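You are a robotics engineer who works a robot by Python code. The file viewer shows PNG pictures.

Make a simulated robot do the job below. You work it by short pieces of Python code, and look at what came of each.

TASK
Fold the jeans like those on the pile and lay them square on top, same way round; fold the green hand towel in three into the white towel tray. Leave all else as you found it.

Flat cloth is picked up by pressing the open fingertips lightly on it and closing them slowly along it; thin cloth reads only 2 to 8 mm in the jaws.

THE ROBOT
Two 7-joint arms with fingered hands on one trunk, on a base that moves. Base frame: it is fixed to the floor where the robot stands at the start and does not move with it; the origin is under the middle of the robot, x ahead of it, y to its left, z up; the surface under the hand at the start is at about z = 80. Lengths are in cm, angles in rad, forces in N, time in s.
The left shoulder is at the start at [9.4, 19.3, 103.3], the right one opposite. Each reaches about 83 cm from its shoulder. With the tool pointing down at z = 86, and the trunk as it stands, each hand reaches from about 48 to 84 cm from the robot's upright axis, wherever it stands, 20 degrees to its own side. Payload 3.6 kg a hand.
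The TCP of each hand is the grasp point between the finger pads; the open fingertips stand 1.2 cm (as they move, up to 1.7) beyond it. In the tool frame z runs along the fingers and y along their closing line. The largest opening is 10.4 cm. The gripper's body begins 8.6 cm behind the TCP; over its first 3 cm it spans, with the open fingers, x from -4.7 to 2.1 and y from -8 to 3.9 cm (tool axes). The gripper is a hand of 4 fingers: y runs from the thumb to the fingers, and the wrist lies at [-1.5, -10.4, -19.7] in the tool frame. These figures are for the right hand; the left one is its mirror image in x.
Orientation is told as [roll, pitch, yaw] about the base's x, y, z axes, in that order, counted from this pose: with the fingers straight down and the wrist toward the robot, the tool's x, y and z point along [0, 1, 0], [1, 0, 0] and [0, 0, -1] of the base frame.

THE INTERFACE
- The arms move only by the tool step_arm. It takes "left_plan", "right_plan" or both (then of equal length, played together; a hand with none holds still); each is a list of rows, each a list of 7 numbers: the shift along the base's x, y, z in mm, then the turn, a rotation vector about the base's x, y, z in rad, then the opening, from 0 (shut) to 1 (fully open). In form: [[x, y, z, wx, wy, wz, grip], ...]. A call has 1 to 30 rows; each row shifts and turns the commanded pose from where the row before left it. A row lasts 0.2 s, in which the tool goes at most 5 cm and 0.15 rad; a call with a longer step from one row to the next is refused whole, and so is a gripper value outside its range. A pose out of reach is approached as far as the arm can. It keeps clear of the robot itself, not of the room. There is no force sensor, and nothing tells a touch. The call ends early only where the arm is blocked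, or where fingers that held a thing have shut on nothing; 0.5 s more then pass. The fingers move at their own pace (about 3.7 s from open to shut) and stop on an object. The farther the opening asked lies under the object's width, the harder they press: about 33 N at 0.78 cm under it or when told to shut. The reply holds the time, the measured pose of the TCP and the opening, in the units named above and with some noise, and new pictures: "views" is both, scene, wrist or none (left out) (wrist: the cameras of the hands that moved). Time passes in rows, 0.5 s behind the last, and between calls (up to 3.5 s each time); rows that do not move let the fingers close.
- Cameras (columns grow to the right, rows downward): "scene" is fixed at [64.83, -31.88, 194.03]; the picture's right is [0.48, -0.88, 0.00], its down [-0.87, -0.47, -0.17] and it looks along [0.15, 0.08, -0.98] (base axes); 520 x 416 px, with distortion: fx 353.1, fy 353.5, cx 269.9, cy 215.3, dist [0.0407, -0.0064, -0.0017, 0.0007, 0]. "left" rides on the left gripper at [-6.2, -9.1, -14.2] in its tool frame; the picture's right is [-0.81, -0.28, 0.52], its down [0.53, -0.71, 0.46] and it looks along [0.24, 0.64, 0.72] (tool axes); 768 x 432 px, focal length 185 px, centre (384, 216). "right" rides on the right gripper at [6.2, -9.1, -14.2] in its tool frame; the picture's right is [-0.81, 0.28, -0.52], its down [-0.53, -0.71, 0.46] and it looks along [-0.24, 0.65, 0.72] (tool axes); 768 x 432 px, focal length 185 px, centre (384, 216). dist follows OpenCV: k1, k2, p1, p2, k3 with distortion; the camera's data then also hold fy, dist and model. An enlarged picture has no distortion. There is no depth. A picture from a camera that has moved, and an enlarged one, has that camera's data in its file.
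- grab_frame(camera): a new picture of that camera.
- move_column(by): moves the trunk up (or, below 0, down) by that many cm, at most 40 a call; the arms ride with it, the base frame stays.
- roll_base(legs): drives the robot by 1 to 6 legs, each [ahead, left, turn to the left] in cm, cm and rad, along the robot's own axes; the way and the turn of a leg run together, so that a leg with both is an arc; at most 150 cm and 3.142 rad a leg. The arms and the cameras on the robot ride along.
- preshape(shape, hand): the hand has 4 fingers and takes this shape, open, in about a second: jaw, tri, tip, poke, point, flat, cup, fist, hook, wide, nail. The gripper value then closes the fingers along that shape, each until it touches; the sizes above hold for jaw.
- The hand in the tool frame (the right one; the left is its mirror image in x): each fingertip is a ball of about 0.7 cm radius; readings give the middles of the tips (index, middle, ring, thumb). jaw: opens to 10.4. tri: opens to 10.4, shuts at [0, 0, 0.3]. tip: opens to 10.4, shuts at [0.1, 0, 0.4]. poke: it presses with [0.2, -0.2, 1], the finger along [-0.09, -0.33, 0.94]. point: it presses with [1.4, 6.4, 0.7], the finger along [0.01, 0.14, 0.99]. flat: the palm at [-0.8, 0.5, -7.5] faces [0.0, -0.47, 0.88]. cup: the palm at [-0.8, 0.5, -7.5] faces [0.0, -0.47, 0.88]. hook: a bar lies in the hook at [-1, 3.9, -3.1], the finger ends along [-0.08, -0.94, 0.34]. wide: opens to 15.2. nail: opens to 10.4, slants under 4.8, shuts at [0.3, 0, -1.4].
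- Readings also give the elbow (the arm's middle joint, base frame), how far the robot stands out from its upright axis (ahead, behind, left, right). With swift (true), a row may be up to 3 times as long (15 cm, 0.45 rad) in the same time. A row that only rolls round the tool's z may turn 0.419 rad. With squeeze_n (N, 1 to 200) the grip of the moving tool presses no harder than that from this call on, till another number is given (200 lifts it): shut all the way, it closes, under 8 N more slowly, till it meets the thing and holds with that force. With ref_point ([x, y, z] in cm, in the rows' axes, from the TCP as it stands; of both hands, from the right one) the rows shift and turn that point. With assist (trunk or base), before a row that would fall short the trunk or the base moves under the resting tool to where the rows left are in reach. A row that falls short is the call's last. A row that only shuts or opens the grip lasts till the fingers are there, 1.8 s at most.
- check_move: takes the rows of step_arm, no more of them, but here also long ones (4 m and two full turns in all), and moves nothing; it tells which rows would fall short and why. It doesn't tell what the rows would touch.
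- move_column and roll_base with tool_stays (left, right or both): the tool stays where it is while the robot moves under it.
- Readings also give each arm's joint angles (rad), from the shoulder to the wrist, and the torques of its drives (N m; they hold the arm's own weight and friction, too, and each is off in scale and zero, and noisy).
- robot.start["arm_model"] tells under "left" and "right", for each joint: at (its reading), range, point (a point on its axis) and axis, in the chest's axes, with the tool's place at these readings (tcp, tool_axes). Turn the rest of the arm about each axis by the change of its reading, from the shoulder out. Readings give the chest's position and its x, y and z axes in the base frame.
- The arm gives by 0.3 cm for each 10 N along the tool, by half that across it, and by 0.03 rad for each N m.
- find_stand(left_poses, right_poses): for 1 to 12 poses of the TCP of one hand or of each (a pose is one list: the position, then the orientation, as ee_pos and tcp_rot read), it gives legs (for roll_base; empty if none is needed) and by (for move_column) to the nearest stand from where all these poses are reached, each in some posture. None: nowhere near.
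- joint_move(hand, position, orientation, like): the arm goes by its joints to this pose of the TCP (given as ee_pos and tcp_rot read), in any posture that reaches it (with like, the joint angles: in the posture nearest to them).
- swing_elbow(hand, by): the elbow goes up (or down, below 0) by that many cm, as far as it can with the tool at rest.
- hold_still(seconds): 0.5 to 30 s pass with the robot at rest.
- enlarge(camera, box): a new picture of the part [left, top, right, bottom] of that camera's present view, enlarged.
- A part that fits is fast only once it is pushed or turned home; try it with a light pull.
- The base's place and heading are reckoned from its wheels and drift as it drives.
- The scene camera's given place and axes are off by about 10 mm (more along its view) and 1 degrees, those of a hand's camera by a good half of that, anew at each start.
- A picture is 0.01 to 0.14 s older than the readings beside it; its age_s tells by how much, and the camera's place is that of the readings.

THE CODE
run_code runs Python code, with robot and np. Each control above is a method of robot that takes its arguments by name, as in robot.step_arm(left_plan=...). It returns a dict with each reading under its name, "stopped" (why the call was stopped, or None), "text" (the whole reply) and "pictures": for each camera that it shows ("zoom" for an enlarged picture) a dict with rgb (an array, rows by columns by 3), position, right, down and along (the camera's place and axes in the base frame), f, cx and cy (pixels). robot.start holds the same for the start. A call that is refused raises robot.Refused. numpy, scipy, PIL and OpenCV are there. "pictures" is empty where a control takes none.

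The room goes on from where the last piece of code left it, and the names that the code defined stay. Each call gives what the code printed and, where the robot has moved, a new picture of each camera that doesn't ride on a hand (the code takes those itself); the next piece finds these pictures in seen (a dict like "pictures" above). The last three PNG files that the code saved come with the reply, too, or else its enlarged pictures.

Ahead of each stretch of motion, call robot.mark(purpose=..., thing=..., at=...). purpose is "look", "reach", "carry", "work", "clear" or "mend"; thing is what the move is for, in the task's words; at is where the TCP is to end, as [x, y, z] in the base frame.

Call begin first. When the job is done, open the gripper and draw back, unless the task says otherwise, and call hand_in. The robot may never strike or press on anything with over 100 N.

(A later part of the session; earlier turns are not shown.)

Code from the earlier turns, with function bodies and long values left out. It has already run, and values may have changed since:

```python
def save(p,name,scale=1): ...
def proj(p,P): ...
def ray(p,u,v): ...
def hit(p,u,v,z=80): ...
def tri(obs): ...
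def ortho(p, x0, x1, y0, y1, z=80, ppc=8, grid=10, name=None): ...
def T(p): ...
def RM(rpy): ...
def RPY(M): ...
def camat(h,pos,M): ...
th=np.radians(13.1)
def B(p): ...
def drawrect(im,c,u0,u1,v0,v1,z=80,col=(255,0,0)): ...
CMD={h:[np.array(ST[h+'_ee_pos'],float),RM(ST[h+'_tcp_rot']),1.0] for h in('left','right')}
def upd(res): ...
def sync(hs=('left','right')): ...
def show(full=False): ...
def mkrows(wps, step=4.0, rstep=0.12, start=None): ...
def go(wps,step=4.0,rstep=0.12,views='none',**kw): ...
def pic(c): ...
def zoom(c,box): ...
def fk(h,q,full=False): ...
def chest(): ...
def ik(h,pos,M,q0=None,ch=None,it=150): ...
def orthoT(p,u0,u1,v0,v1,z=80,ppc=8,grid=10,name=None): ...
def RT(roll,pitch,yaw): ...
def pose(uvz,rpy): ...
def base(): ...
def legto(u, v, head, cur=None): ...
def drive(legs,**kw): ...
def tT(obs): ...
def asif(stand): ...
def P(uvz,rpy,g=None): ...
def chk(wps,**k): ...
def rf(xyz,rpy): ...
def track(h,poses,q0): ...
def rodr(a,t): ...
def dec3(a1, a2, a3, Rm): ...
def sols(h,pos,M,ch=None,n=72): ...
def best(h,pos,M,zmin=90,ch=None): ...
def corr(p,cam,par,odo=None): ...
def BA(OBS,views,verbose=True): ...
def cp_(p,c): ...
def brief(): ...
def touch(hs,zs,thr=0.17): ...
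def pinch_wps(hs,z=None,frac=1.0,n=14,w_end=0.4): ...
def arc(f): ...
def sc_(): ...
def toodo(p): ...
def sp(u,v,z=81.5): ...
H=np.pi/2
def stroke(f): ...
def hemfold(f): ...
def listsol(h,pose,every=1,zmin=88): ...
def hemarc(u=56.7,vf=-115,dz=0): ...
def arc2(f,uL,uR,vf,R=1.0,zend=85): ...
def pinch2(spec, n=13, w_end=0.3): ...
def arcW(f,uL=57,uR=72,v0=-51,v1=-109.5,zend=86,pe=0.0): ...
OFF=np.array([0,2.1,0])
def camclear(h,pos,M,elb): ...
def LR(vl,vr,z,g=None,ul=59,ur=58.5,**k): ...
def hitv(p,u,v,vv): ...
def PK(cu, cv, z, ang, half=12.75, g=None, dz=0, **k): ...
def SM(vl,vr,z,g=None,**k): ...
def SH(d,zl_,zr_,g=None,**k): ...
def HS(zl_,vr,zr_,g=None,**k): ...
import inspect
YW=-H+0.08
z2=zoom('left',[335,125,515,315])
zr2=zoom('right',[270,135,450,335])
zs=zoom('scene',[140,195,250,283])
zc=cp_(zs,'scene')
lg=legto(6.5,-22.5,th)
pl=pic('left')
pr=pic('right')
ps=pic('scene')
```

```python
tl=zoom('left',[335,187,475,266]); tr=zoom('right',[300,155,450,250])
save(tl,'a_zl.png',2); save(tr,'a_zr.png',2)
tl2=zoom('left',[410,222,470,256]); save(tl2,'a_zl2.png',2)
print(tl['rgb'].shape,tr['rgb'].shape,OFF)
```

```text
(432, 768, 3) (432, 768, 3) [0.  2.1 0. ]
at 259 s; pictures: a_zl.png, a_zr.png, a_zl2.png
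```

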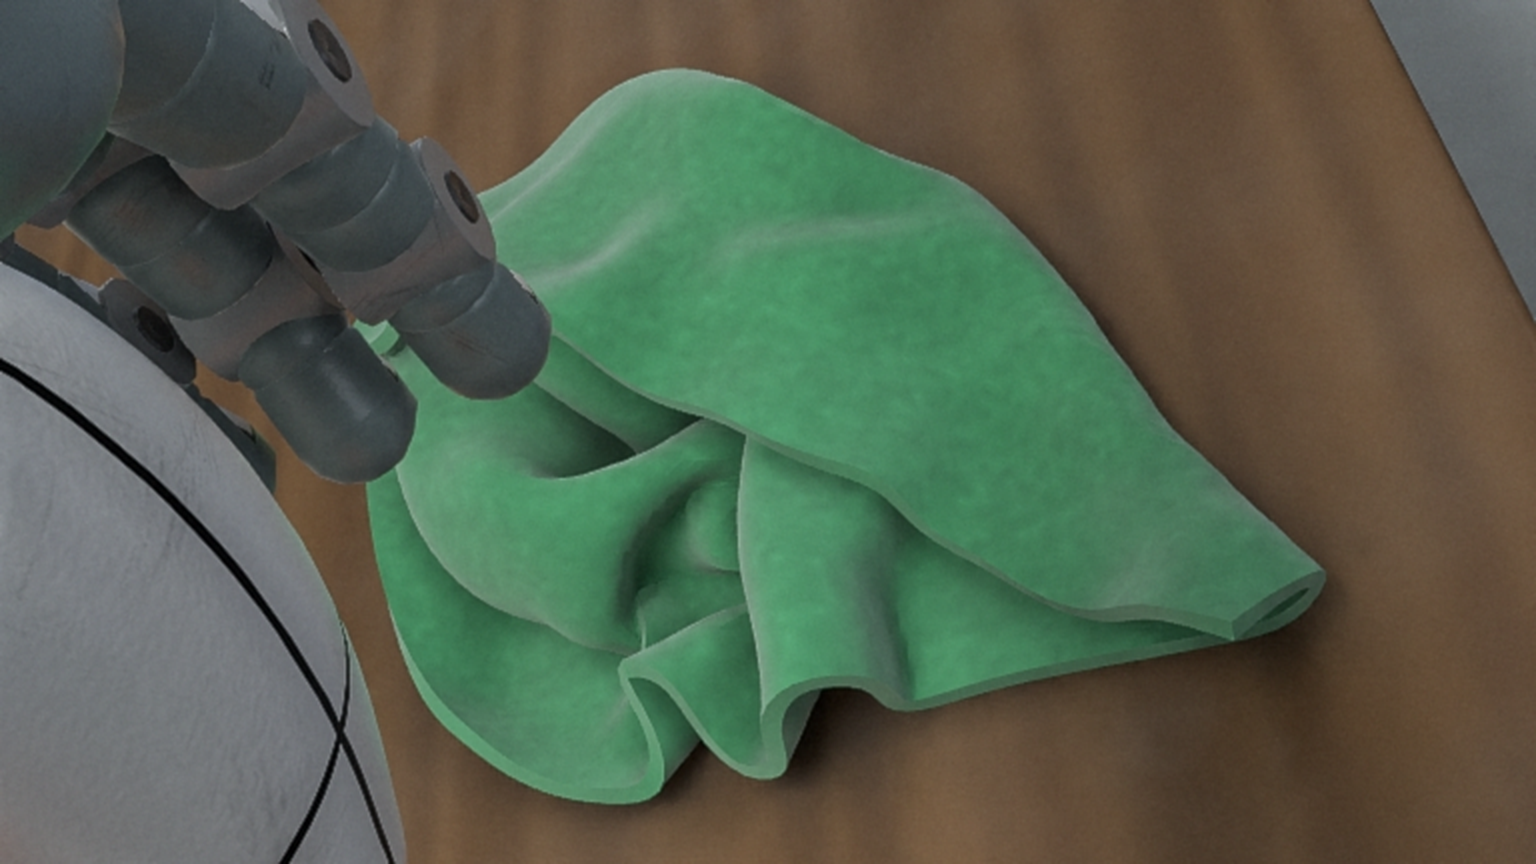

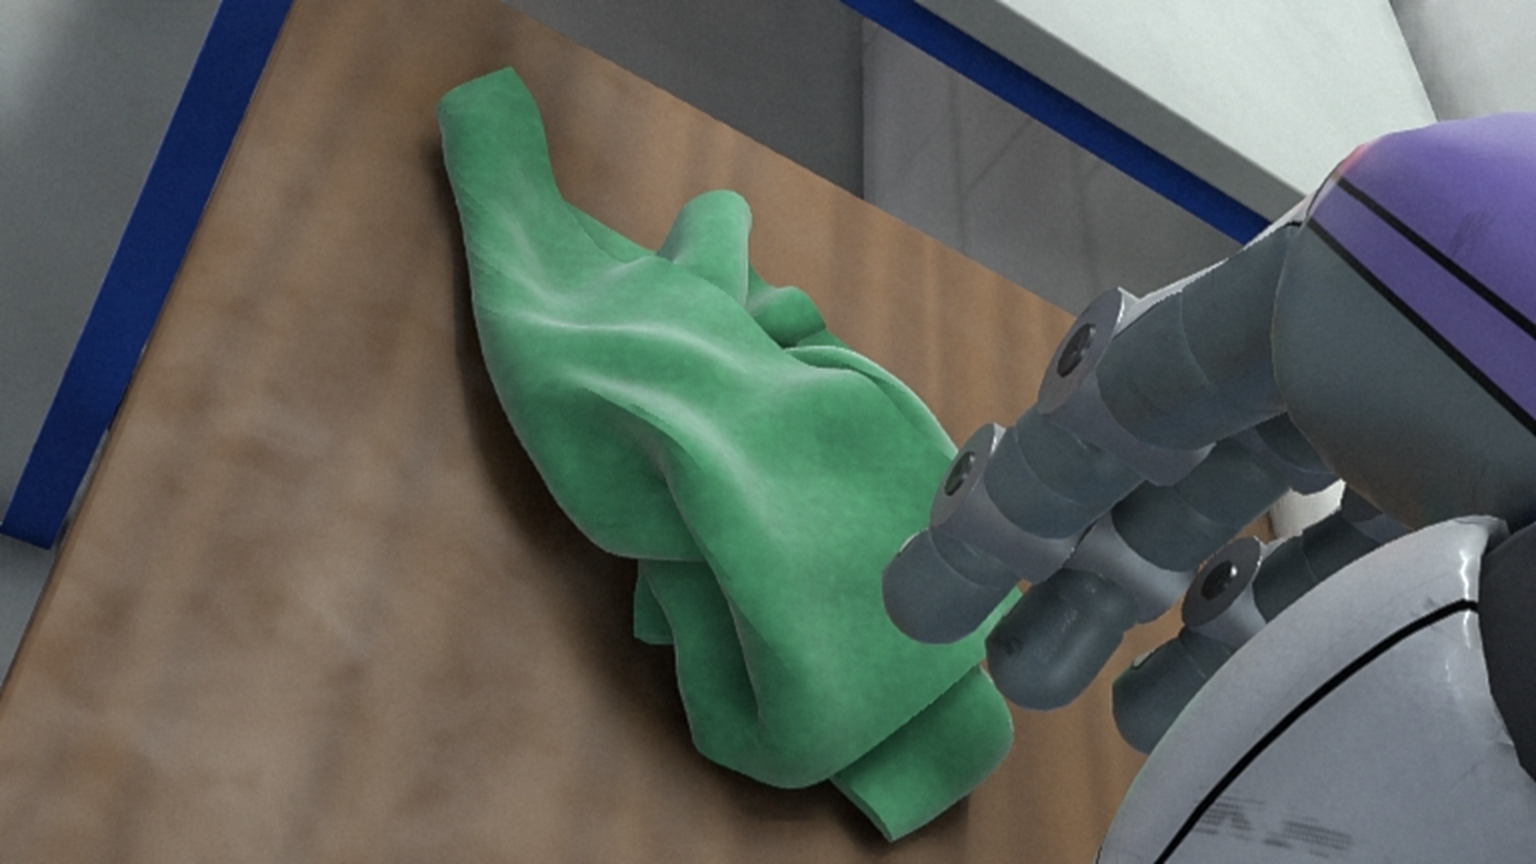

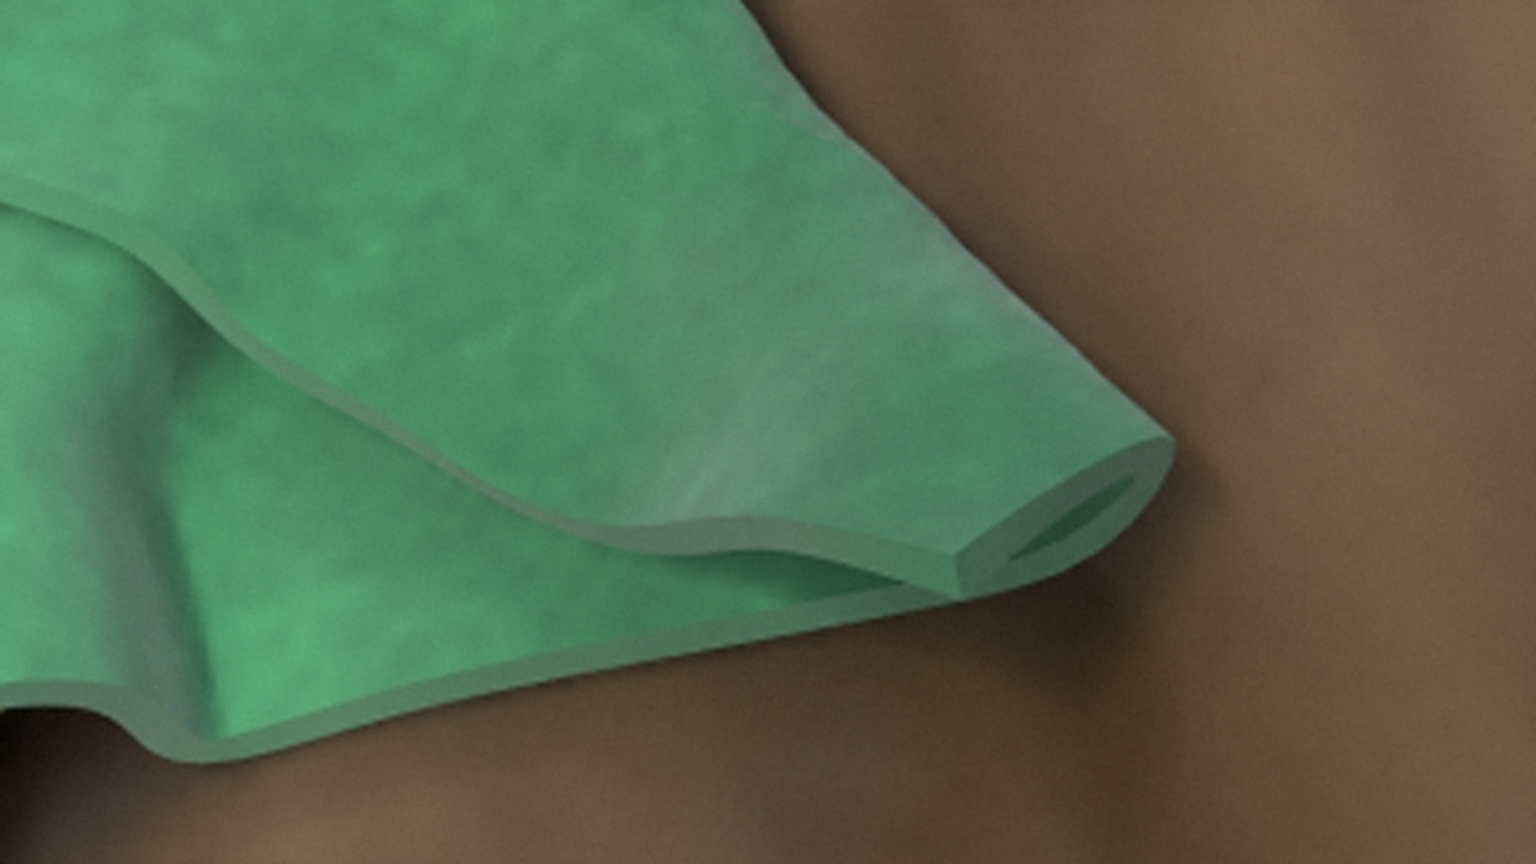

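```python
for nm,a,b,c in(('B',(1234,628),(513,67),(108,656)),('fold',(1325,575),(438,105),(150,719))):
    X,e=tT([(tl,a[0]/2,a[1]/2),(tr,b[0]/2,b[1]/2)])
    Xc,ec=tT([(cp_(tl,'left'),a[0]/2,a[1]/2),(cp_(tr,'right'),b[0]/2,b[1]/2)])
    S=T(hit(zc,c[0]/2,c[1]/2,Xc[2]));print(nm,X,e,Xc,ec,'scene',S,'off',Xc-S)
# table corner, tray corners
print('table corner L',T(hit(cp_(pl,'left'),1017/2,567/2,80)),T(hit(pl,1017/2,567/2,80)),'R',T(hit(cp_(pr,'right'),655/2,291/2,80)))
zt=zoom('scene',[100,250,175,310]);save(zt,'t_z.png',2)
tr2=zoom('right',[375,205,435,239]); save(tr2,'a_zr.png',2)
tl3=zoom('left',[350,202,410,236]); save(tl3,'a_zl.png',2)
```

```text
B [45.2 -8.6 82.8] [0.04, 0.04] [45.  -8.4 82.7] [0.03, 0.03] scene [48.3 -9.9 82.7] off [-3.3  1.5  0. ]
fold [ 43.6 -10.1  81. ] [0.0, 0.0] [43.4 -9.9 80.9] [0.01, 0.01] scene [ 46.5 -11.3  80.9] off [-3.1  1.4  0. ]
table corner L [38.   0.4 80. ] [38.3  0.1 80. ] R [37.9 -1.  80. ]
at 259 s; pictures: t_z.png, a_zr.png, a_zl.png
```

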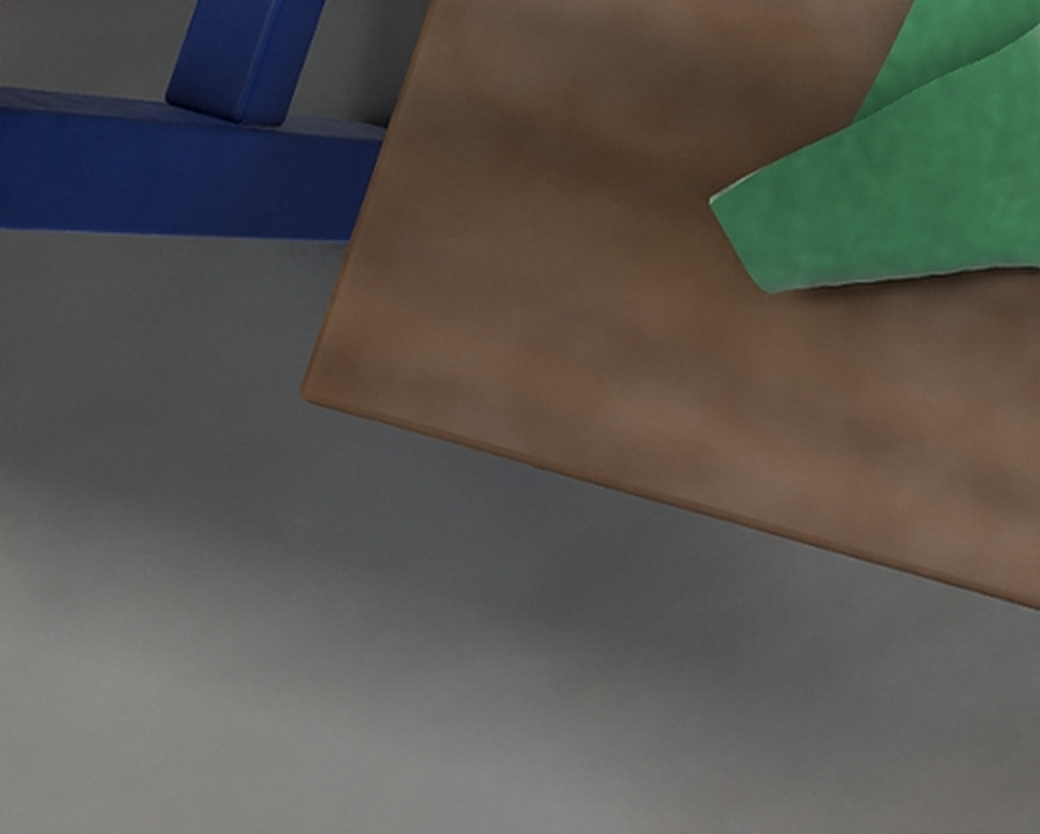

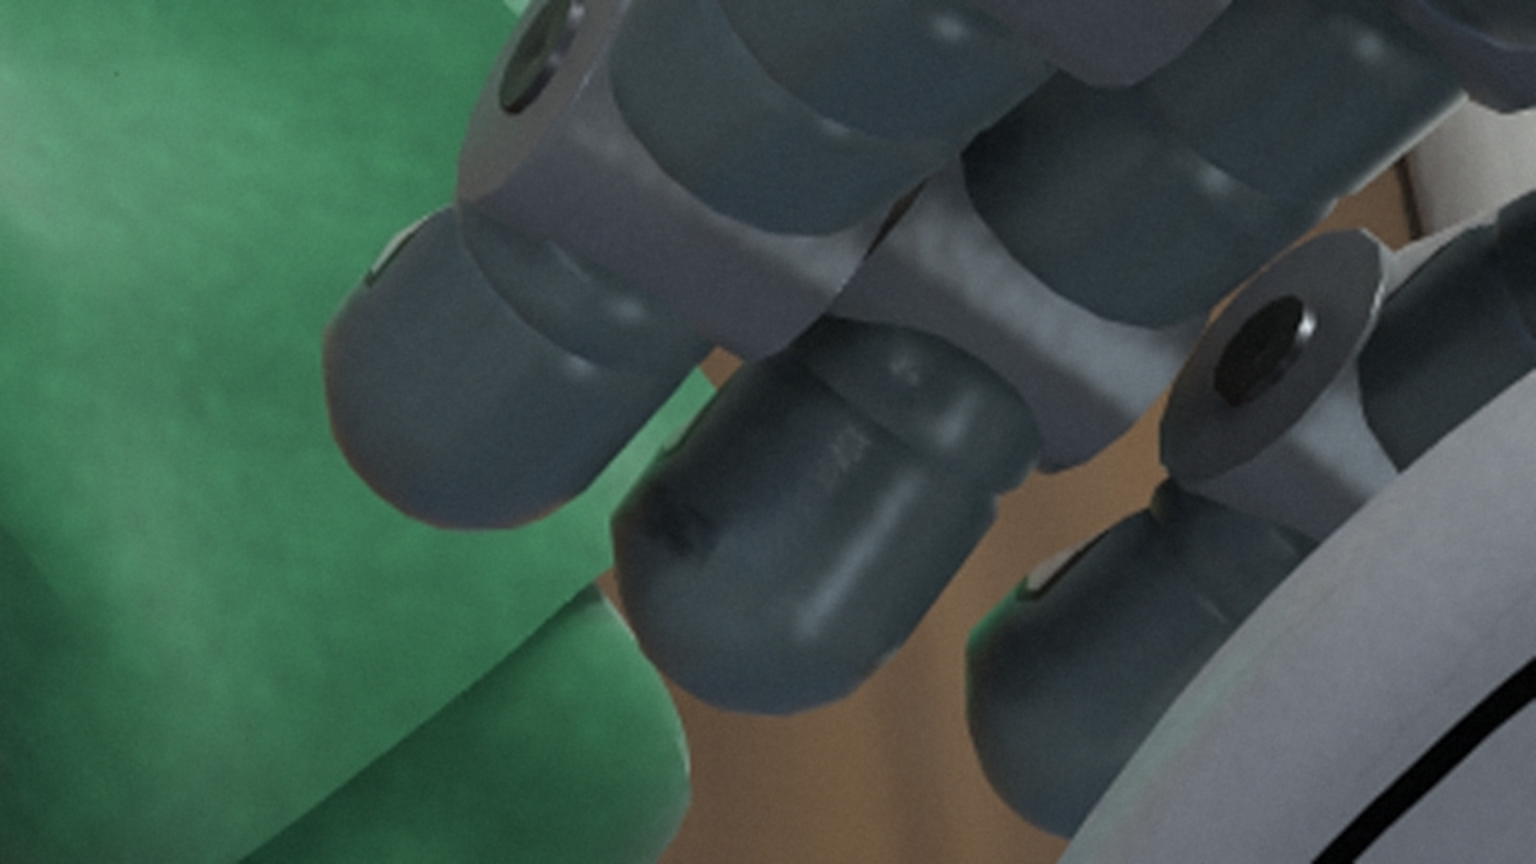

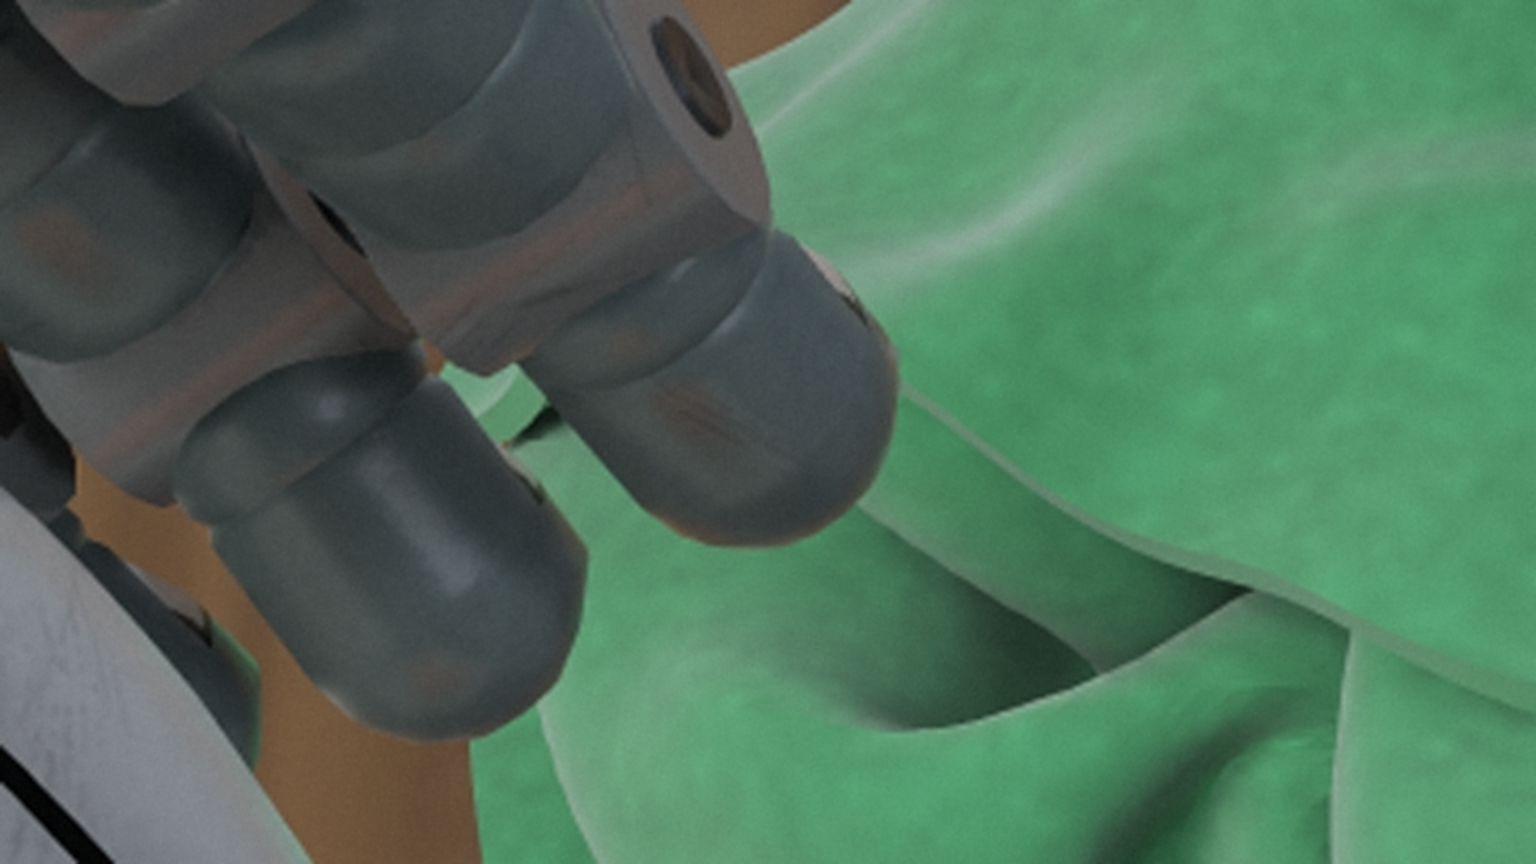

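```python
plc=cp_(pl,'left');prc=cp_(pr,'right');psc=cp_(ps,'scene')
print('scene table corner',T(hit(cp_(zt,'scene'),303/2,397/2,80)))
print('near edge by L',[T(hit(plc,x/2,y/2,80)).round(1) for x,y in((1017,567),(946,425),(880,297),(840,216),(799,138))])
print('near edge by R',[T(hit(prc,x/2,y/2,80)).round(1) for x,y in((655,291),(600,420),(520,608),(413,862))])
ztr=zoom('scene',[160,60,320,188]);save(ztr,'t_tray.png',2)
orthoT(cp_(ztr,'scene'),82,116,-48,2,z=84.8,ppc=20,grid=5,name='t_tray_o.png')
OFF=np.array([-3.2,1.45,0.])
zco=toodo(zc)
print('tip65',tT([(zco,941/2,358/2),(cp_(tr,'right'),892/2,840/2)]))
print('D',tT([(zco,756/2,580/2),(cp_(tr,'right'),635/2,637/2)]))
print('A',tT([(zco,744/2,207/2),(cp_(tr2,'right'),757/2,448/2)]))
print('A by L',proj(cp_(tl3,'left'),tri([(zco,744/2,207/2),(cp_(tr2,'right'),757/2,448/2)])[0]))
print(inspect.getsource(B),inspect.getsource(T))
```

```text
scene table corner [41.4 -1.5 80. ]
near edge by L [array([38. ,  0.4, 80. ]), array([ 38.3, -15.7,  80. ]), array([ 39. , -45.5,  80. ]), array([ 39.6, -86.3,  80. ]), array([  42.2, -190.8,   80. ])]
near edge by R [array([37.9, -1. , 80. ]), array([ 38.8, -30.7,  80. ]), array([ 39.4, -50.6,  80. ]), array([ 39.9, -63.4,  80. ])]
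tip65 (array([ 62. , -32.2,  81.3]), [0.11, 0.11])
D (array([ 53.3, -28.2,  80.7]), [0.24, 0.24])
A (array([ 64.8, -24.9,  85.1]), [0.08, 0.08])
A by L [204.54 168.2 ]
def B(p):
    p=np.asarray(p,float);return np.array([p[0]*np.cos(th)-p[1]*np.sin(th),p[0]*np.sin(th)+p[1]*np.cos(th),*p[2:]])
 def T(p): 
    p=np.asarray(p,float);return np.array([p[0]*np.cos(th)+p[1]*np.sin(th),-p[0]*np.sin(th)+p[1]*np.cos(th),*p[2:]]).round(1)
at 259 s; pictures: t_tray.png, t_tray_o.png
```

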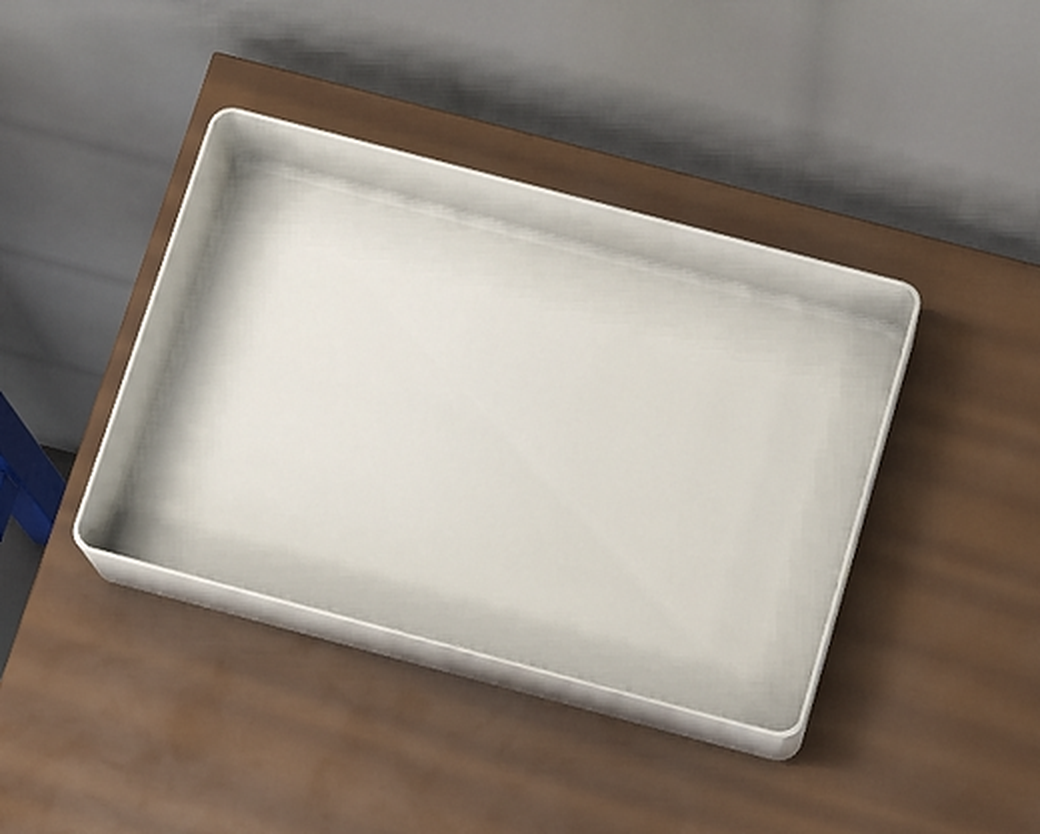

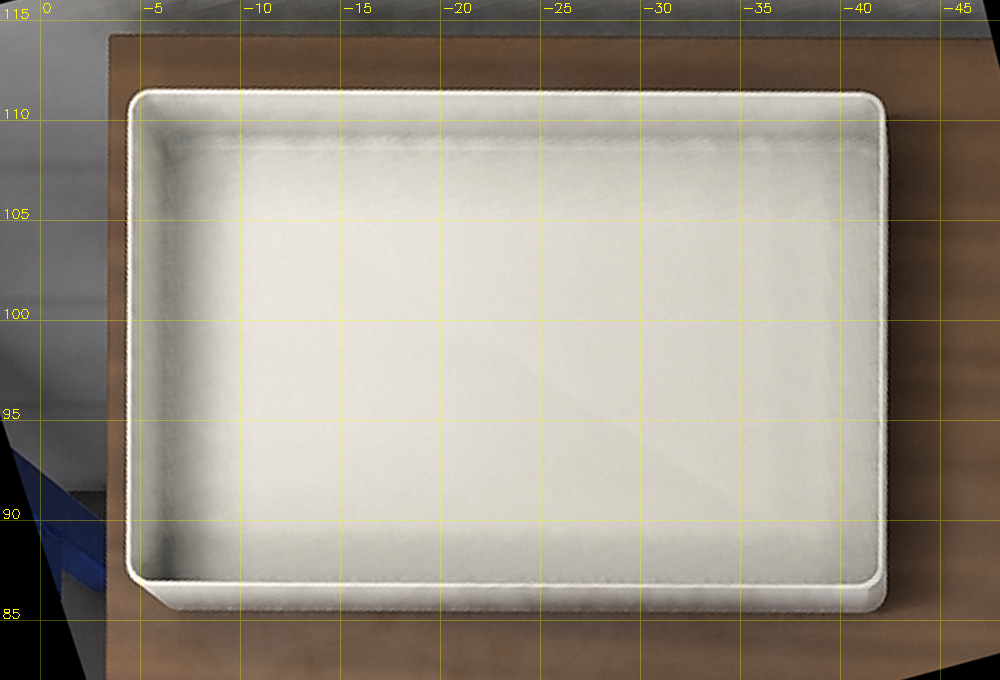

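```python
if 'TH0' not in globals(): TH0=th
def R2(a): return np.array([[np.cos(a),-np.sin(a),0],[np.sin(a),np.cos(a),0],[0,0,1.]])
TOFF=np.zeros(3)
def setframe(delta,p_true,q_base):
    global th,TOFF
    th=TH0+delta; TOFF=np.r_[q_base[:2],0]-R2(th)@np.r_[p_true[:2],0]
def B(p):
    p=np.asarray(p,float);q=R2(th)@np.r_[p[:2],0]+TOFF;return np.r_[q[:2],p[2:]]
def Tx(p):
    p=np.asarray(p,float);q=R2(-th)@(np.r_[p[:2],0]-TOFF);return np.r_[q[:2],p[2:]]
def T(p): return Tx(p).round(1)
def orthoT(p,u0,u1,v0,v1,z=80,ppc=8,grid=10,name=None):
    p2=dict(p);p2['position']=Tx(p['position'])
    for k in('right','down','along'): p2[k]=R2(-th)@p[k]
    return ortho(p2,u0,u1,v0,v1,z,ppc,grid,name)
def toodo(p):
    q=dict(p);q['position']=R2(th-TH0)@p['position']+TOFF
    for k in('right','down','along'): q[k]=R2(th-TH0)@p[k]
    return q
def SC(p): return toodo(cp_(p,'scene'))
tlc=cp_(tl,'left');trc=cp_(tr,'right')
XB=tri([(tlc,1234/2,628/2),(trc,513/2,67/2)])[0]
setframe(0.021,np.array([48.25,-9.9]),XB)
zco=toodo(zc)
print('B',T(XB),'base',T(base()[:2]),base()[2]-th)
print('A',tT([(zco,744/2,207/2),(cp_(tr2,'right'),757/2,448/2)]))
print('tip65',tT([(zco,941/2,358/2),(trc,892/2,840/2)]))
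print('near edge by L',[T(hit(plc,x/2,y/2,80)) for x,y in((1017,567),(946,425),(880,297),(840,216),(799,138))])
def curve3(pa,ptsa,pb,ptsb):
    # for each point in picture a, the height at which its ray meets the polyline in picture b
    pb_=np.array(ptsb,float);dense=np.vstack([np.linspace(pb_[i],pb_[i+1],30) for i in range(len(pb_)-1)])
    out=[]
    for x,y in ptsa:
        best_=None
        for z in np.arange(79.5,135,0.05):
            X=hit(pa,x,y,z);q=np.array(proj(pb,X)).ravel()[:2];d=np.linalg.norm(dense-q,axis=1).min()
            if best_ is None or d<best_[0]: best_=(d,X)
        out.append((T(best_[1]),round(best_[0],1)))
    return out
h2=lambda L:[(x/2,y/2) for x,y in L]
print('long edge',curve3(zco,h2([(770,236),(800,275),(850,345),(888,405)]),trc,h2([(1040,615),(985,662),(910,718),(830,777),(800,789)])))
print('short edge',curve3(zco,h2([(640,305),(590,343),(535,383),(440,453),(350,518),(270,568)]),tlc,h2([(500,300),(555,333),(640,392),(710,415),(790,450),(870,480),(930,535),(1060,603),(1150,605),(1234,625)])))
for pit in(0.2,0.3,0.4):
    print(pit,best('right',*P([68.5,-26.3,86.3],[0,pit,0])[:2]))
```

```text
B [48.3 -9.9 82.7] base [  8.6 -25.8] -0.016638132011257134
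A (array([ 68.1, -26.3,  84.6]), [0.09, 0.09])
tip65 (array([ 65.3, -33.6,  80.6]), [0.06, 0.06])
near edge by L [array([41.4, -1. , 80. ]), array([ 41.3, -17. ,  80. ]), array([ 41.4, -46.9,  80. ]), array([ 41.2, -87.7,  80. ]), array([  41.5, -192.2,   80. ])]
long edge [(array([ 67.8, -26.5,  79.5]), np.float64(1.0)), (array([ 66.6, -28.2,  81.3]), np.float64(0.1)), (array([ 64.1, -31.6,  89.2]), np.float64(0.1)), (array([ 63. , -32.5,  83. ]), np.float64(0.1))]
short edge [(array([ 63.9, -24. ,  85.1]), np.float64(28.2)), (array([ 62.2, -23. ,  86.2]), np.float64(8.8)), (array([ 60.5, -21.6,  85.9]), np.float64(0.4)), (array([ 57.6, -18.8,  83.9]), np.float64(0.2)), (array([ 54.7, -16.3,  83. ]), np.float64(0.2)), (array([ 52.4, -13.7,  81. ]), np.float64(0.4))]
0.2 +1: m0.60 q[ 2.33  0.33 -1.61  1.5  -1.86  1.4  -1.96] ez107 | -1: m0.60 q[ 2.33  0.33 -1.61  1.5   1.28 -1.4   1.18] ez107
0.3 +1: m0.59 q[ 2.38  0.29 -1.67  1.38 -1.7   1.39 -2.05] ez108 | -1: m0.59 q[ 2.38  0.29 -1.67  1.38  1.44 -1.39  1.09] ez108
0.4 +1: m0.57 q[ 2.36  0.25 -1.65  1.25 -1.62  1.44 -2.15] ez108 | -1: m0.57 q[ 2.36  0.25 -1.65  1.25  1.52 -1.44  0.99] ez108
at 259 s; pictures: none, as the robot has not moved
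```

```python
sync();CMD['left'][2]=0.7;CMD['right'][2]=0.7
wp=[dict(right=P([67.0,-26.6,93.5],[0,0.3,0.0],0.58),left=P([55,0,102],[-0.6,0,-0.2],0.7))]
c=chk(wp)
if 'every row' in c['text']:
    robot.mark(purpose='reach',thing='green hand towel (top corner)',at=list(map(float,B([67,-26.6,93.5]))))
    go(wp);show(True)
    pl=pic('left');pr=pic('right');save(pl,'a_l.png',2);save(pr,'a_r.png',2)
```

```text
every row is in reach
left T [ 55.1  -0.1 102. ] pos [50.02, 13.27, 101.97] rot [-0.597, 0.004, 0.047] w 7.36 err [ 0.15 -0.03 -0.03] elb [ 23.8  24.4 104.3]
   q [2.098, 1.491, -0.976, 1.955, 2.016, -1.216, 0.539] tau [8.1, 0.29, 8.46, -2.58, 0.32, 1.04, 0.03]
right T [ 67.1 -26.6  93.5] pos [68.15, -9.51, 93.46] rot [0.003, 0.302, 0.248] w 6.13 err [ 0.08  0.   -0.04] elb [ 47.6 -52.  109.4]
   q [2.396, 0.302, -1.461, 1.391, 1.419, -1.6, 1.068] tau [16.21, 0.83, 7.89, -0.63, -0.37, 0.31, 0.07]
base [11.29, -23.17, 0.233] [  8.6 -25.8] trunk [-26.1, 27.5] chest [ 16.3 -25.7 104.4] out [66.0, 29.0, 57.0, 32.0] stopped None t 261.9
at 262 s; pictures: scene, a_l.png, a_r.png
```

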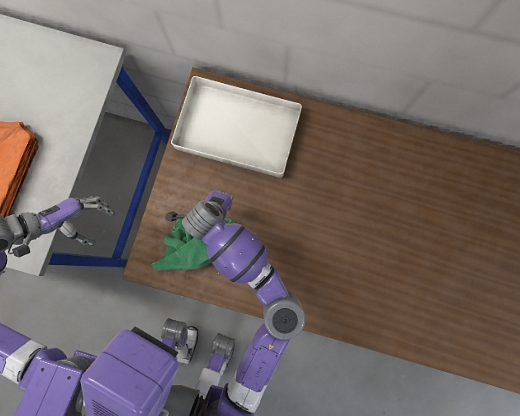

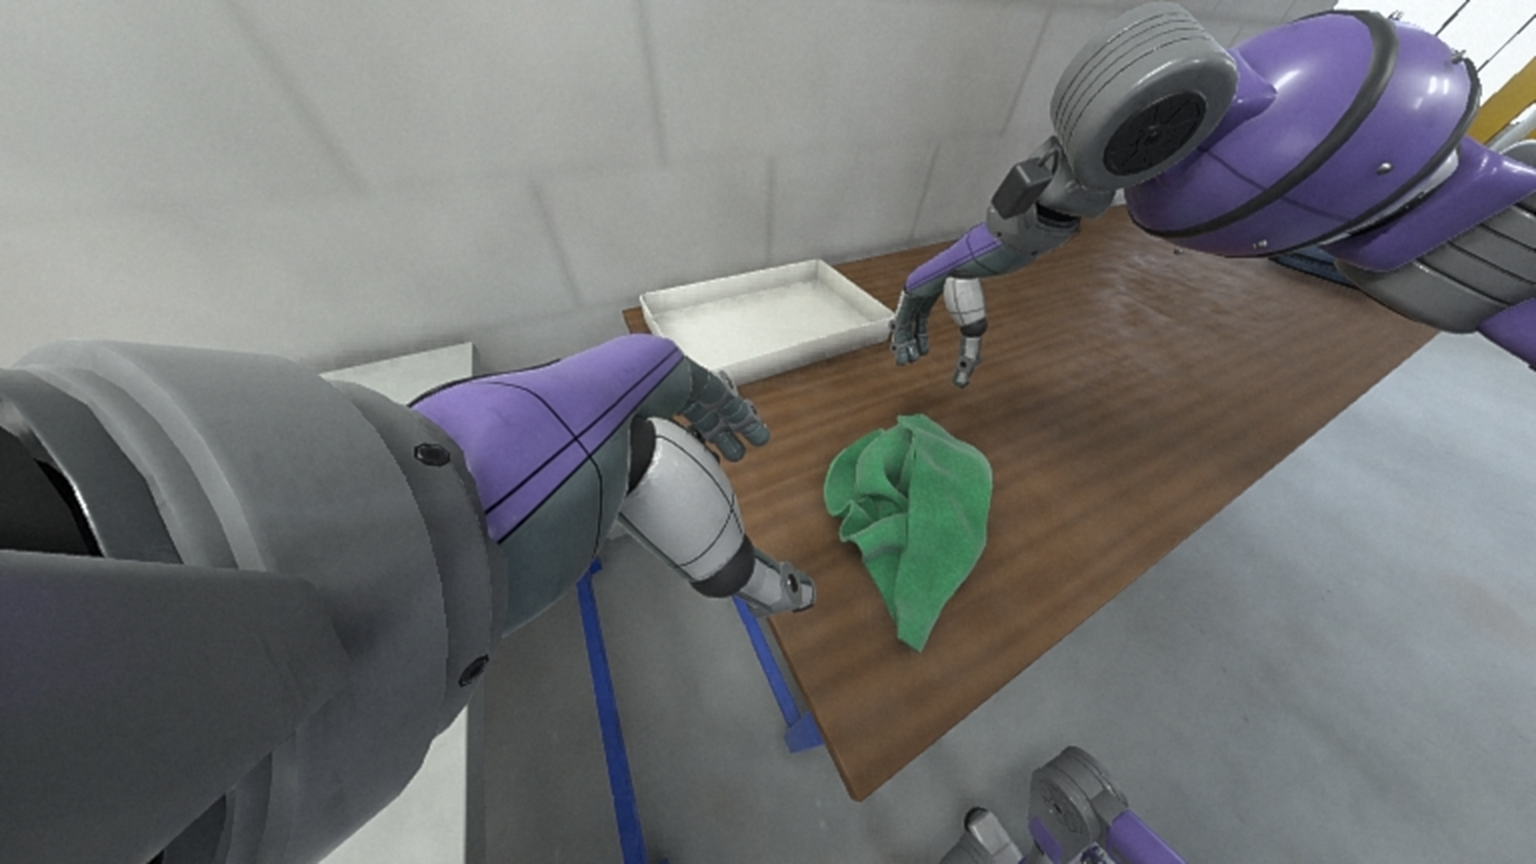

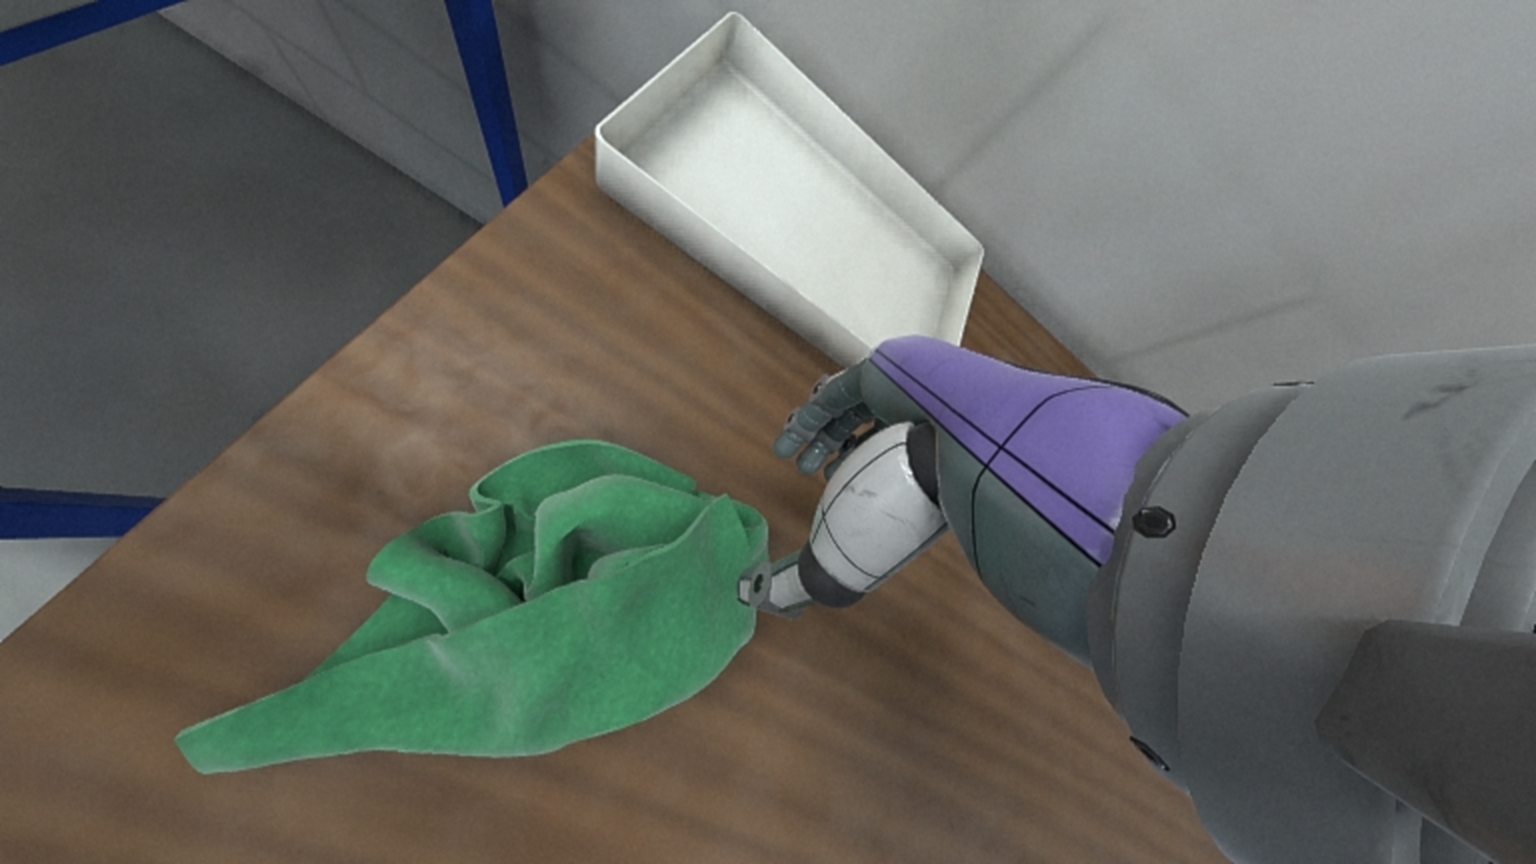

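```python
al=zoom('left',[405,190,515,252]); ar=zoom('right',[285,228,405,296])
save(al,'a_zl.png',2);save(ar,'a_zr.png',2)
plT=pl;prT=pr
```

```text
at 262 s; pictures: a_zl.png, a_zr.png
```

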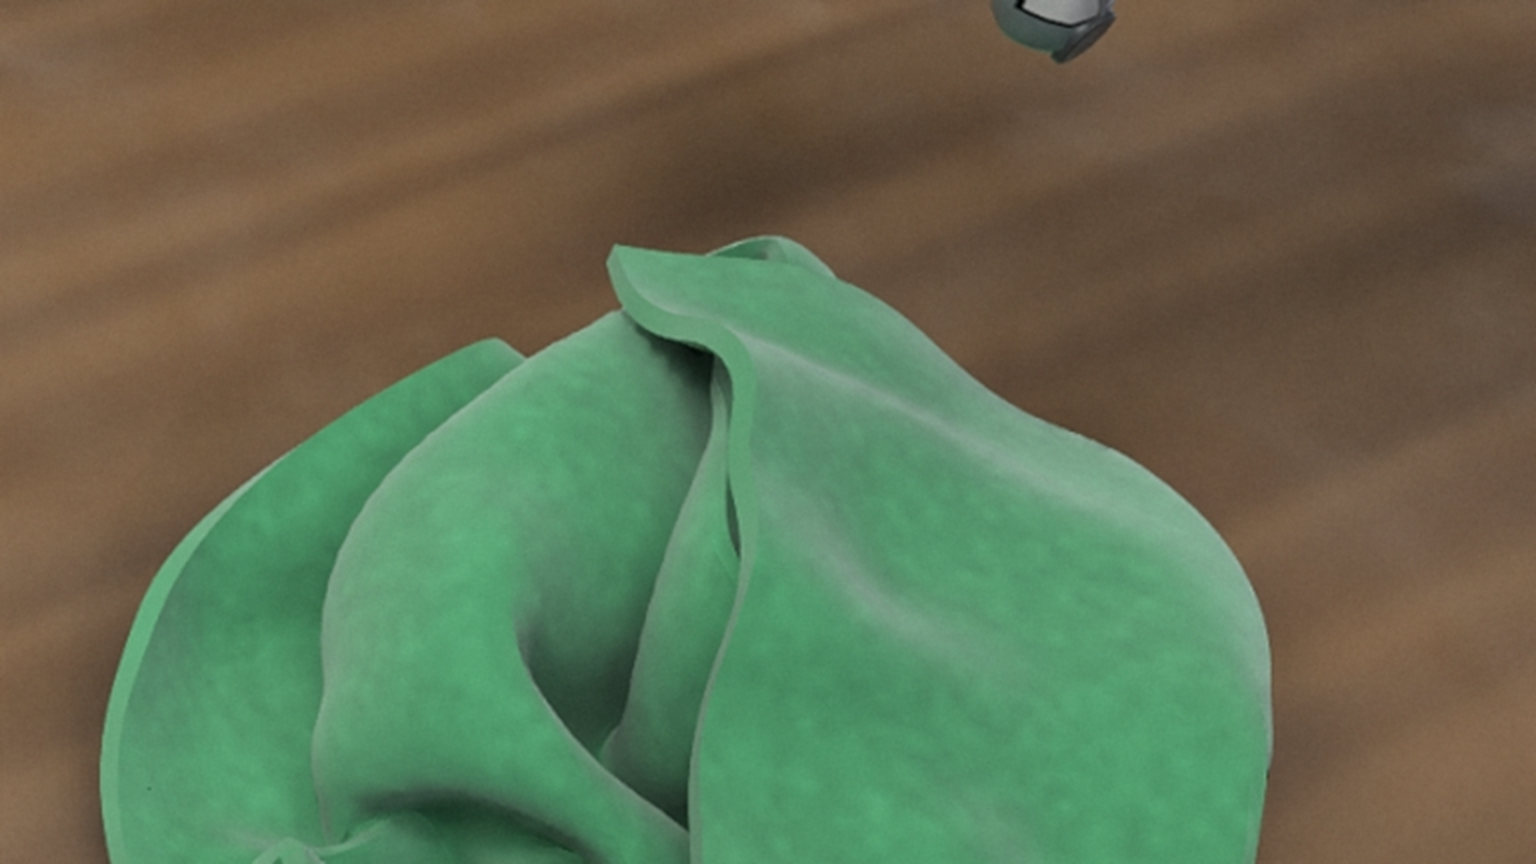

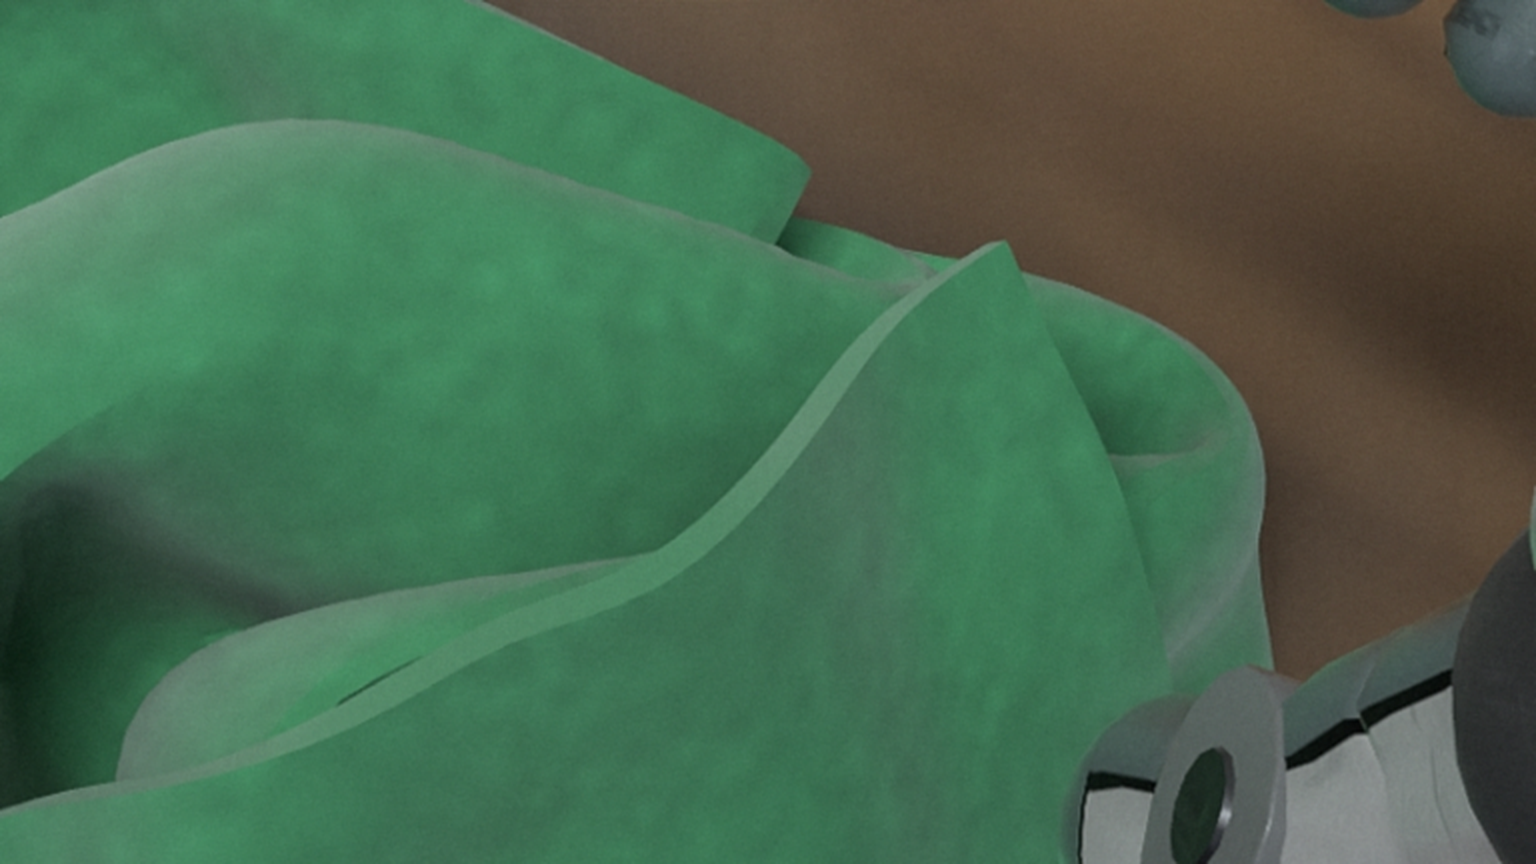

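```python
alc=cp_(al,'left');arc=cp_(ar,'right');plc=cp_(plT,'left');prc=cp_(prT,'right')
print('A',tT([(alc,617/2,244/2),(arc,1004/2,241/2)]),tT([(alc,617/2,244/2),(arc,1004/2,241/2),(zco,744/2,207/2)]),tT([(al,617/2,244/2),(ar,1004/2,241/2)]))
print('C',tT([(alc,497/2,339/2),(arc,808/2,165/2)]))
print('short edge',*curve3(arc,h2([(935,290),(870,365),(800,455),(745,520),(660,585),(520,640),(400,700)]),alc,h2([(617,244),(630,285),(665,312),(720,325),(748,360),(752,430),(757,520),(735,610),(705,700),(695,800)])),sep='\n')
print('long edge',*curve3(arc,h2([(1045,320),(1105,440),(1145,570),(1168,690)]),alc,h2([(617,244),(705,256),(790,265),(850,285),(920,335),(1000,398)])),sep='\n')
print('ridge',*curve3(alc,h2([(620,312),(530,358),(430,435)]),arc,h2([(930,280),(860,282),(780,246),(600,190),(400,130),(250,122),(100,170)])),sep='\n')
print('loop',tT([(alc,775/2,237/2),(arc,1240/2,400/2)]))
print('tray FL',tT([(plc,641/2,297/2),(prc,733/2,13/2)]),'FR',tT([(plc,819/2,261/2),(prc,983/2,250/2)]))
orthoT(prc,80,120,-50,2,z=85,ppc=14,grid=5,name='t_tray_o.png')
```

```text
A (array([ 68.1, -26.3,  84.6]), [0.0, 0.0]) (array([ 68.1, -26.3,  84.7]), [0.03, 0.06, 0.07]) (array([ 68.5, -26.8,  84.1]), [0.13, 0.13])
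C (array([ 68.2, -24.3,  82.9]), [0.07, 0.07])
short edge
(array([ 67.3, -25.9,  84.6]), np.float64(0.1))
(array([ 66.2, -25.6,  85. ]), np.float64(0.2))
(array([ 65. , -25.1,  86.1]), np.float64(0.5))
(array([ 64.2, -24.9,  86.4]), np.float64(0.2))
(array([ 63.4, -24.5,  86.2]), np.float64(0.2))
(array([ 62.4, -23.6,  86.4]), np.float64(0.2))
(array([ 61.5, -22.9,  86.2]), np.float64(0.2))
long edge
(array([ 67.6, -27.2,  84.5]), np.float64(0.4))
(array([ 66.8, -28.4,  84.4]), np.float64(0.5))
(array([ 65.8, -29.5,  84.4]), np.float64(0.4))
(array([ 64.9, -30.6,  83.7]), np.float64(0.4))
ridge
(array([ 67.4, -26.1,  83.6]), np.float64(10.0))
(array([ 66.8, -23.3,  84.3]), np.float64(0.6))
(array([ 66.3, -20.8,  84. ]), np.float64(0.6))
loop (array([ 68. , -30.2,  83.4]), [0.26, 0.26])
tray FL (array([110.3,  -4.3,  85. ]), [0.08, 0.08]) FR (array([110.5, -41.3,  85. ]), [0.07, 0.07])
at 262 s; pictures: t_tray_o.png
```

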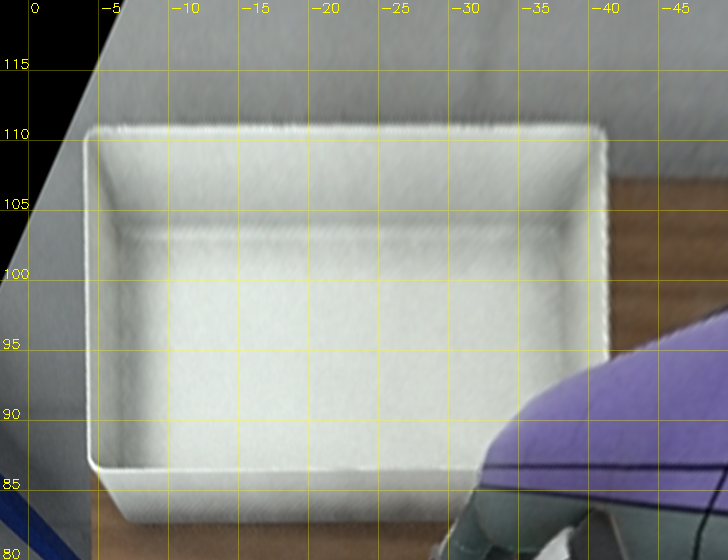

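```python
robot.mark(purpose='reach',thing='green hand towel (top corner)',at=list(map(float,B([67.8,-26.8,85.0]))))
go([dict(right=P([67.8,-26.8,87.5],[0,0.3,0.0],0.45),step=2.5),dict(right=P([67.8,-26.8,84.9],[0,0.3,0.0],0.43),step=1.0)])
brief()
def two(bl,br):
    global al,ar
    al=zoom('left',bl); ar=zoom('right',br); save(al,'a_zl.png',2);save(ar,'a_zr.png',2)
two([405,180,515,242],[300,200,460,290])
```

```text
l z 101.99 cmd 102.00 w 7.36 tau [ 7.8  0.6  8.7 -2.6  0.3  1.   0.1] tips z [0.37 0.36 0.05 0.32] | r z 84.89 cmd 84.90 w 4.51 tau [15.8  0.4  8.1 -0.2 -0.4  0.3  0. ] tips z [ 0.43  0.48 -0.04  0.34]
at 263 s; pictures: scene, a_zl.png, a_zr.png
```

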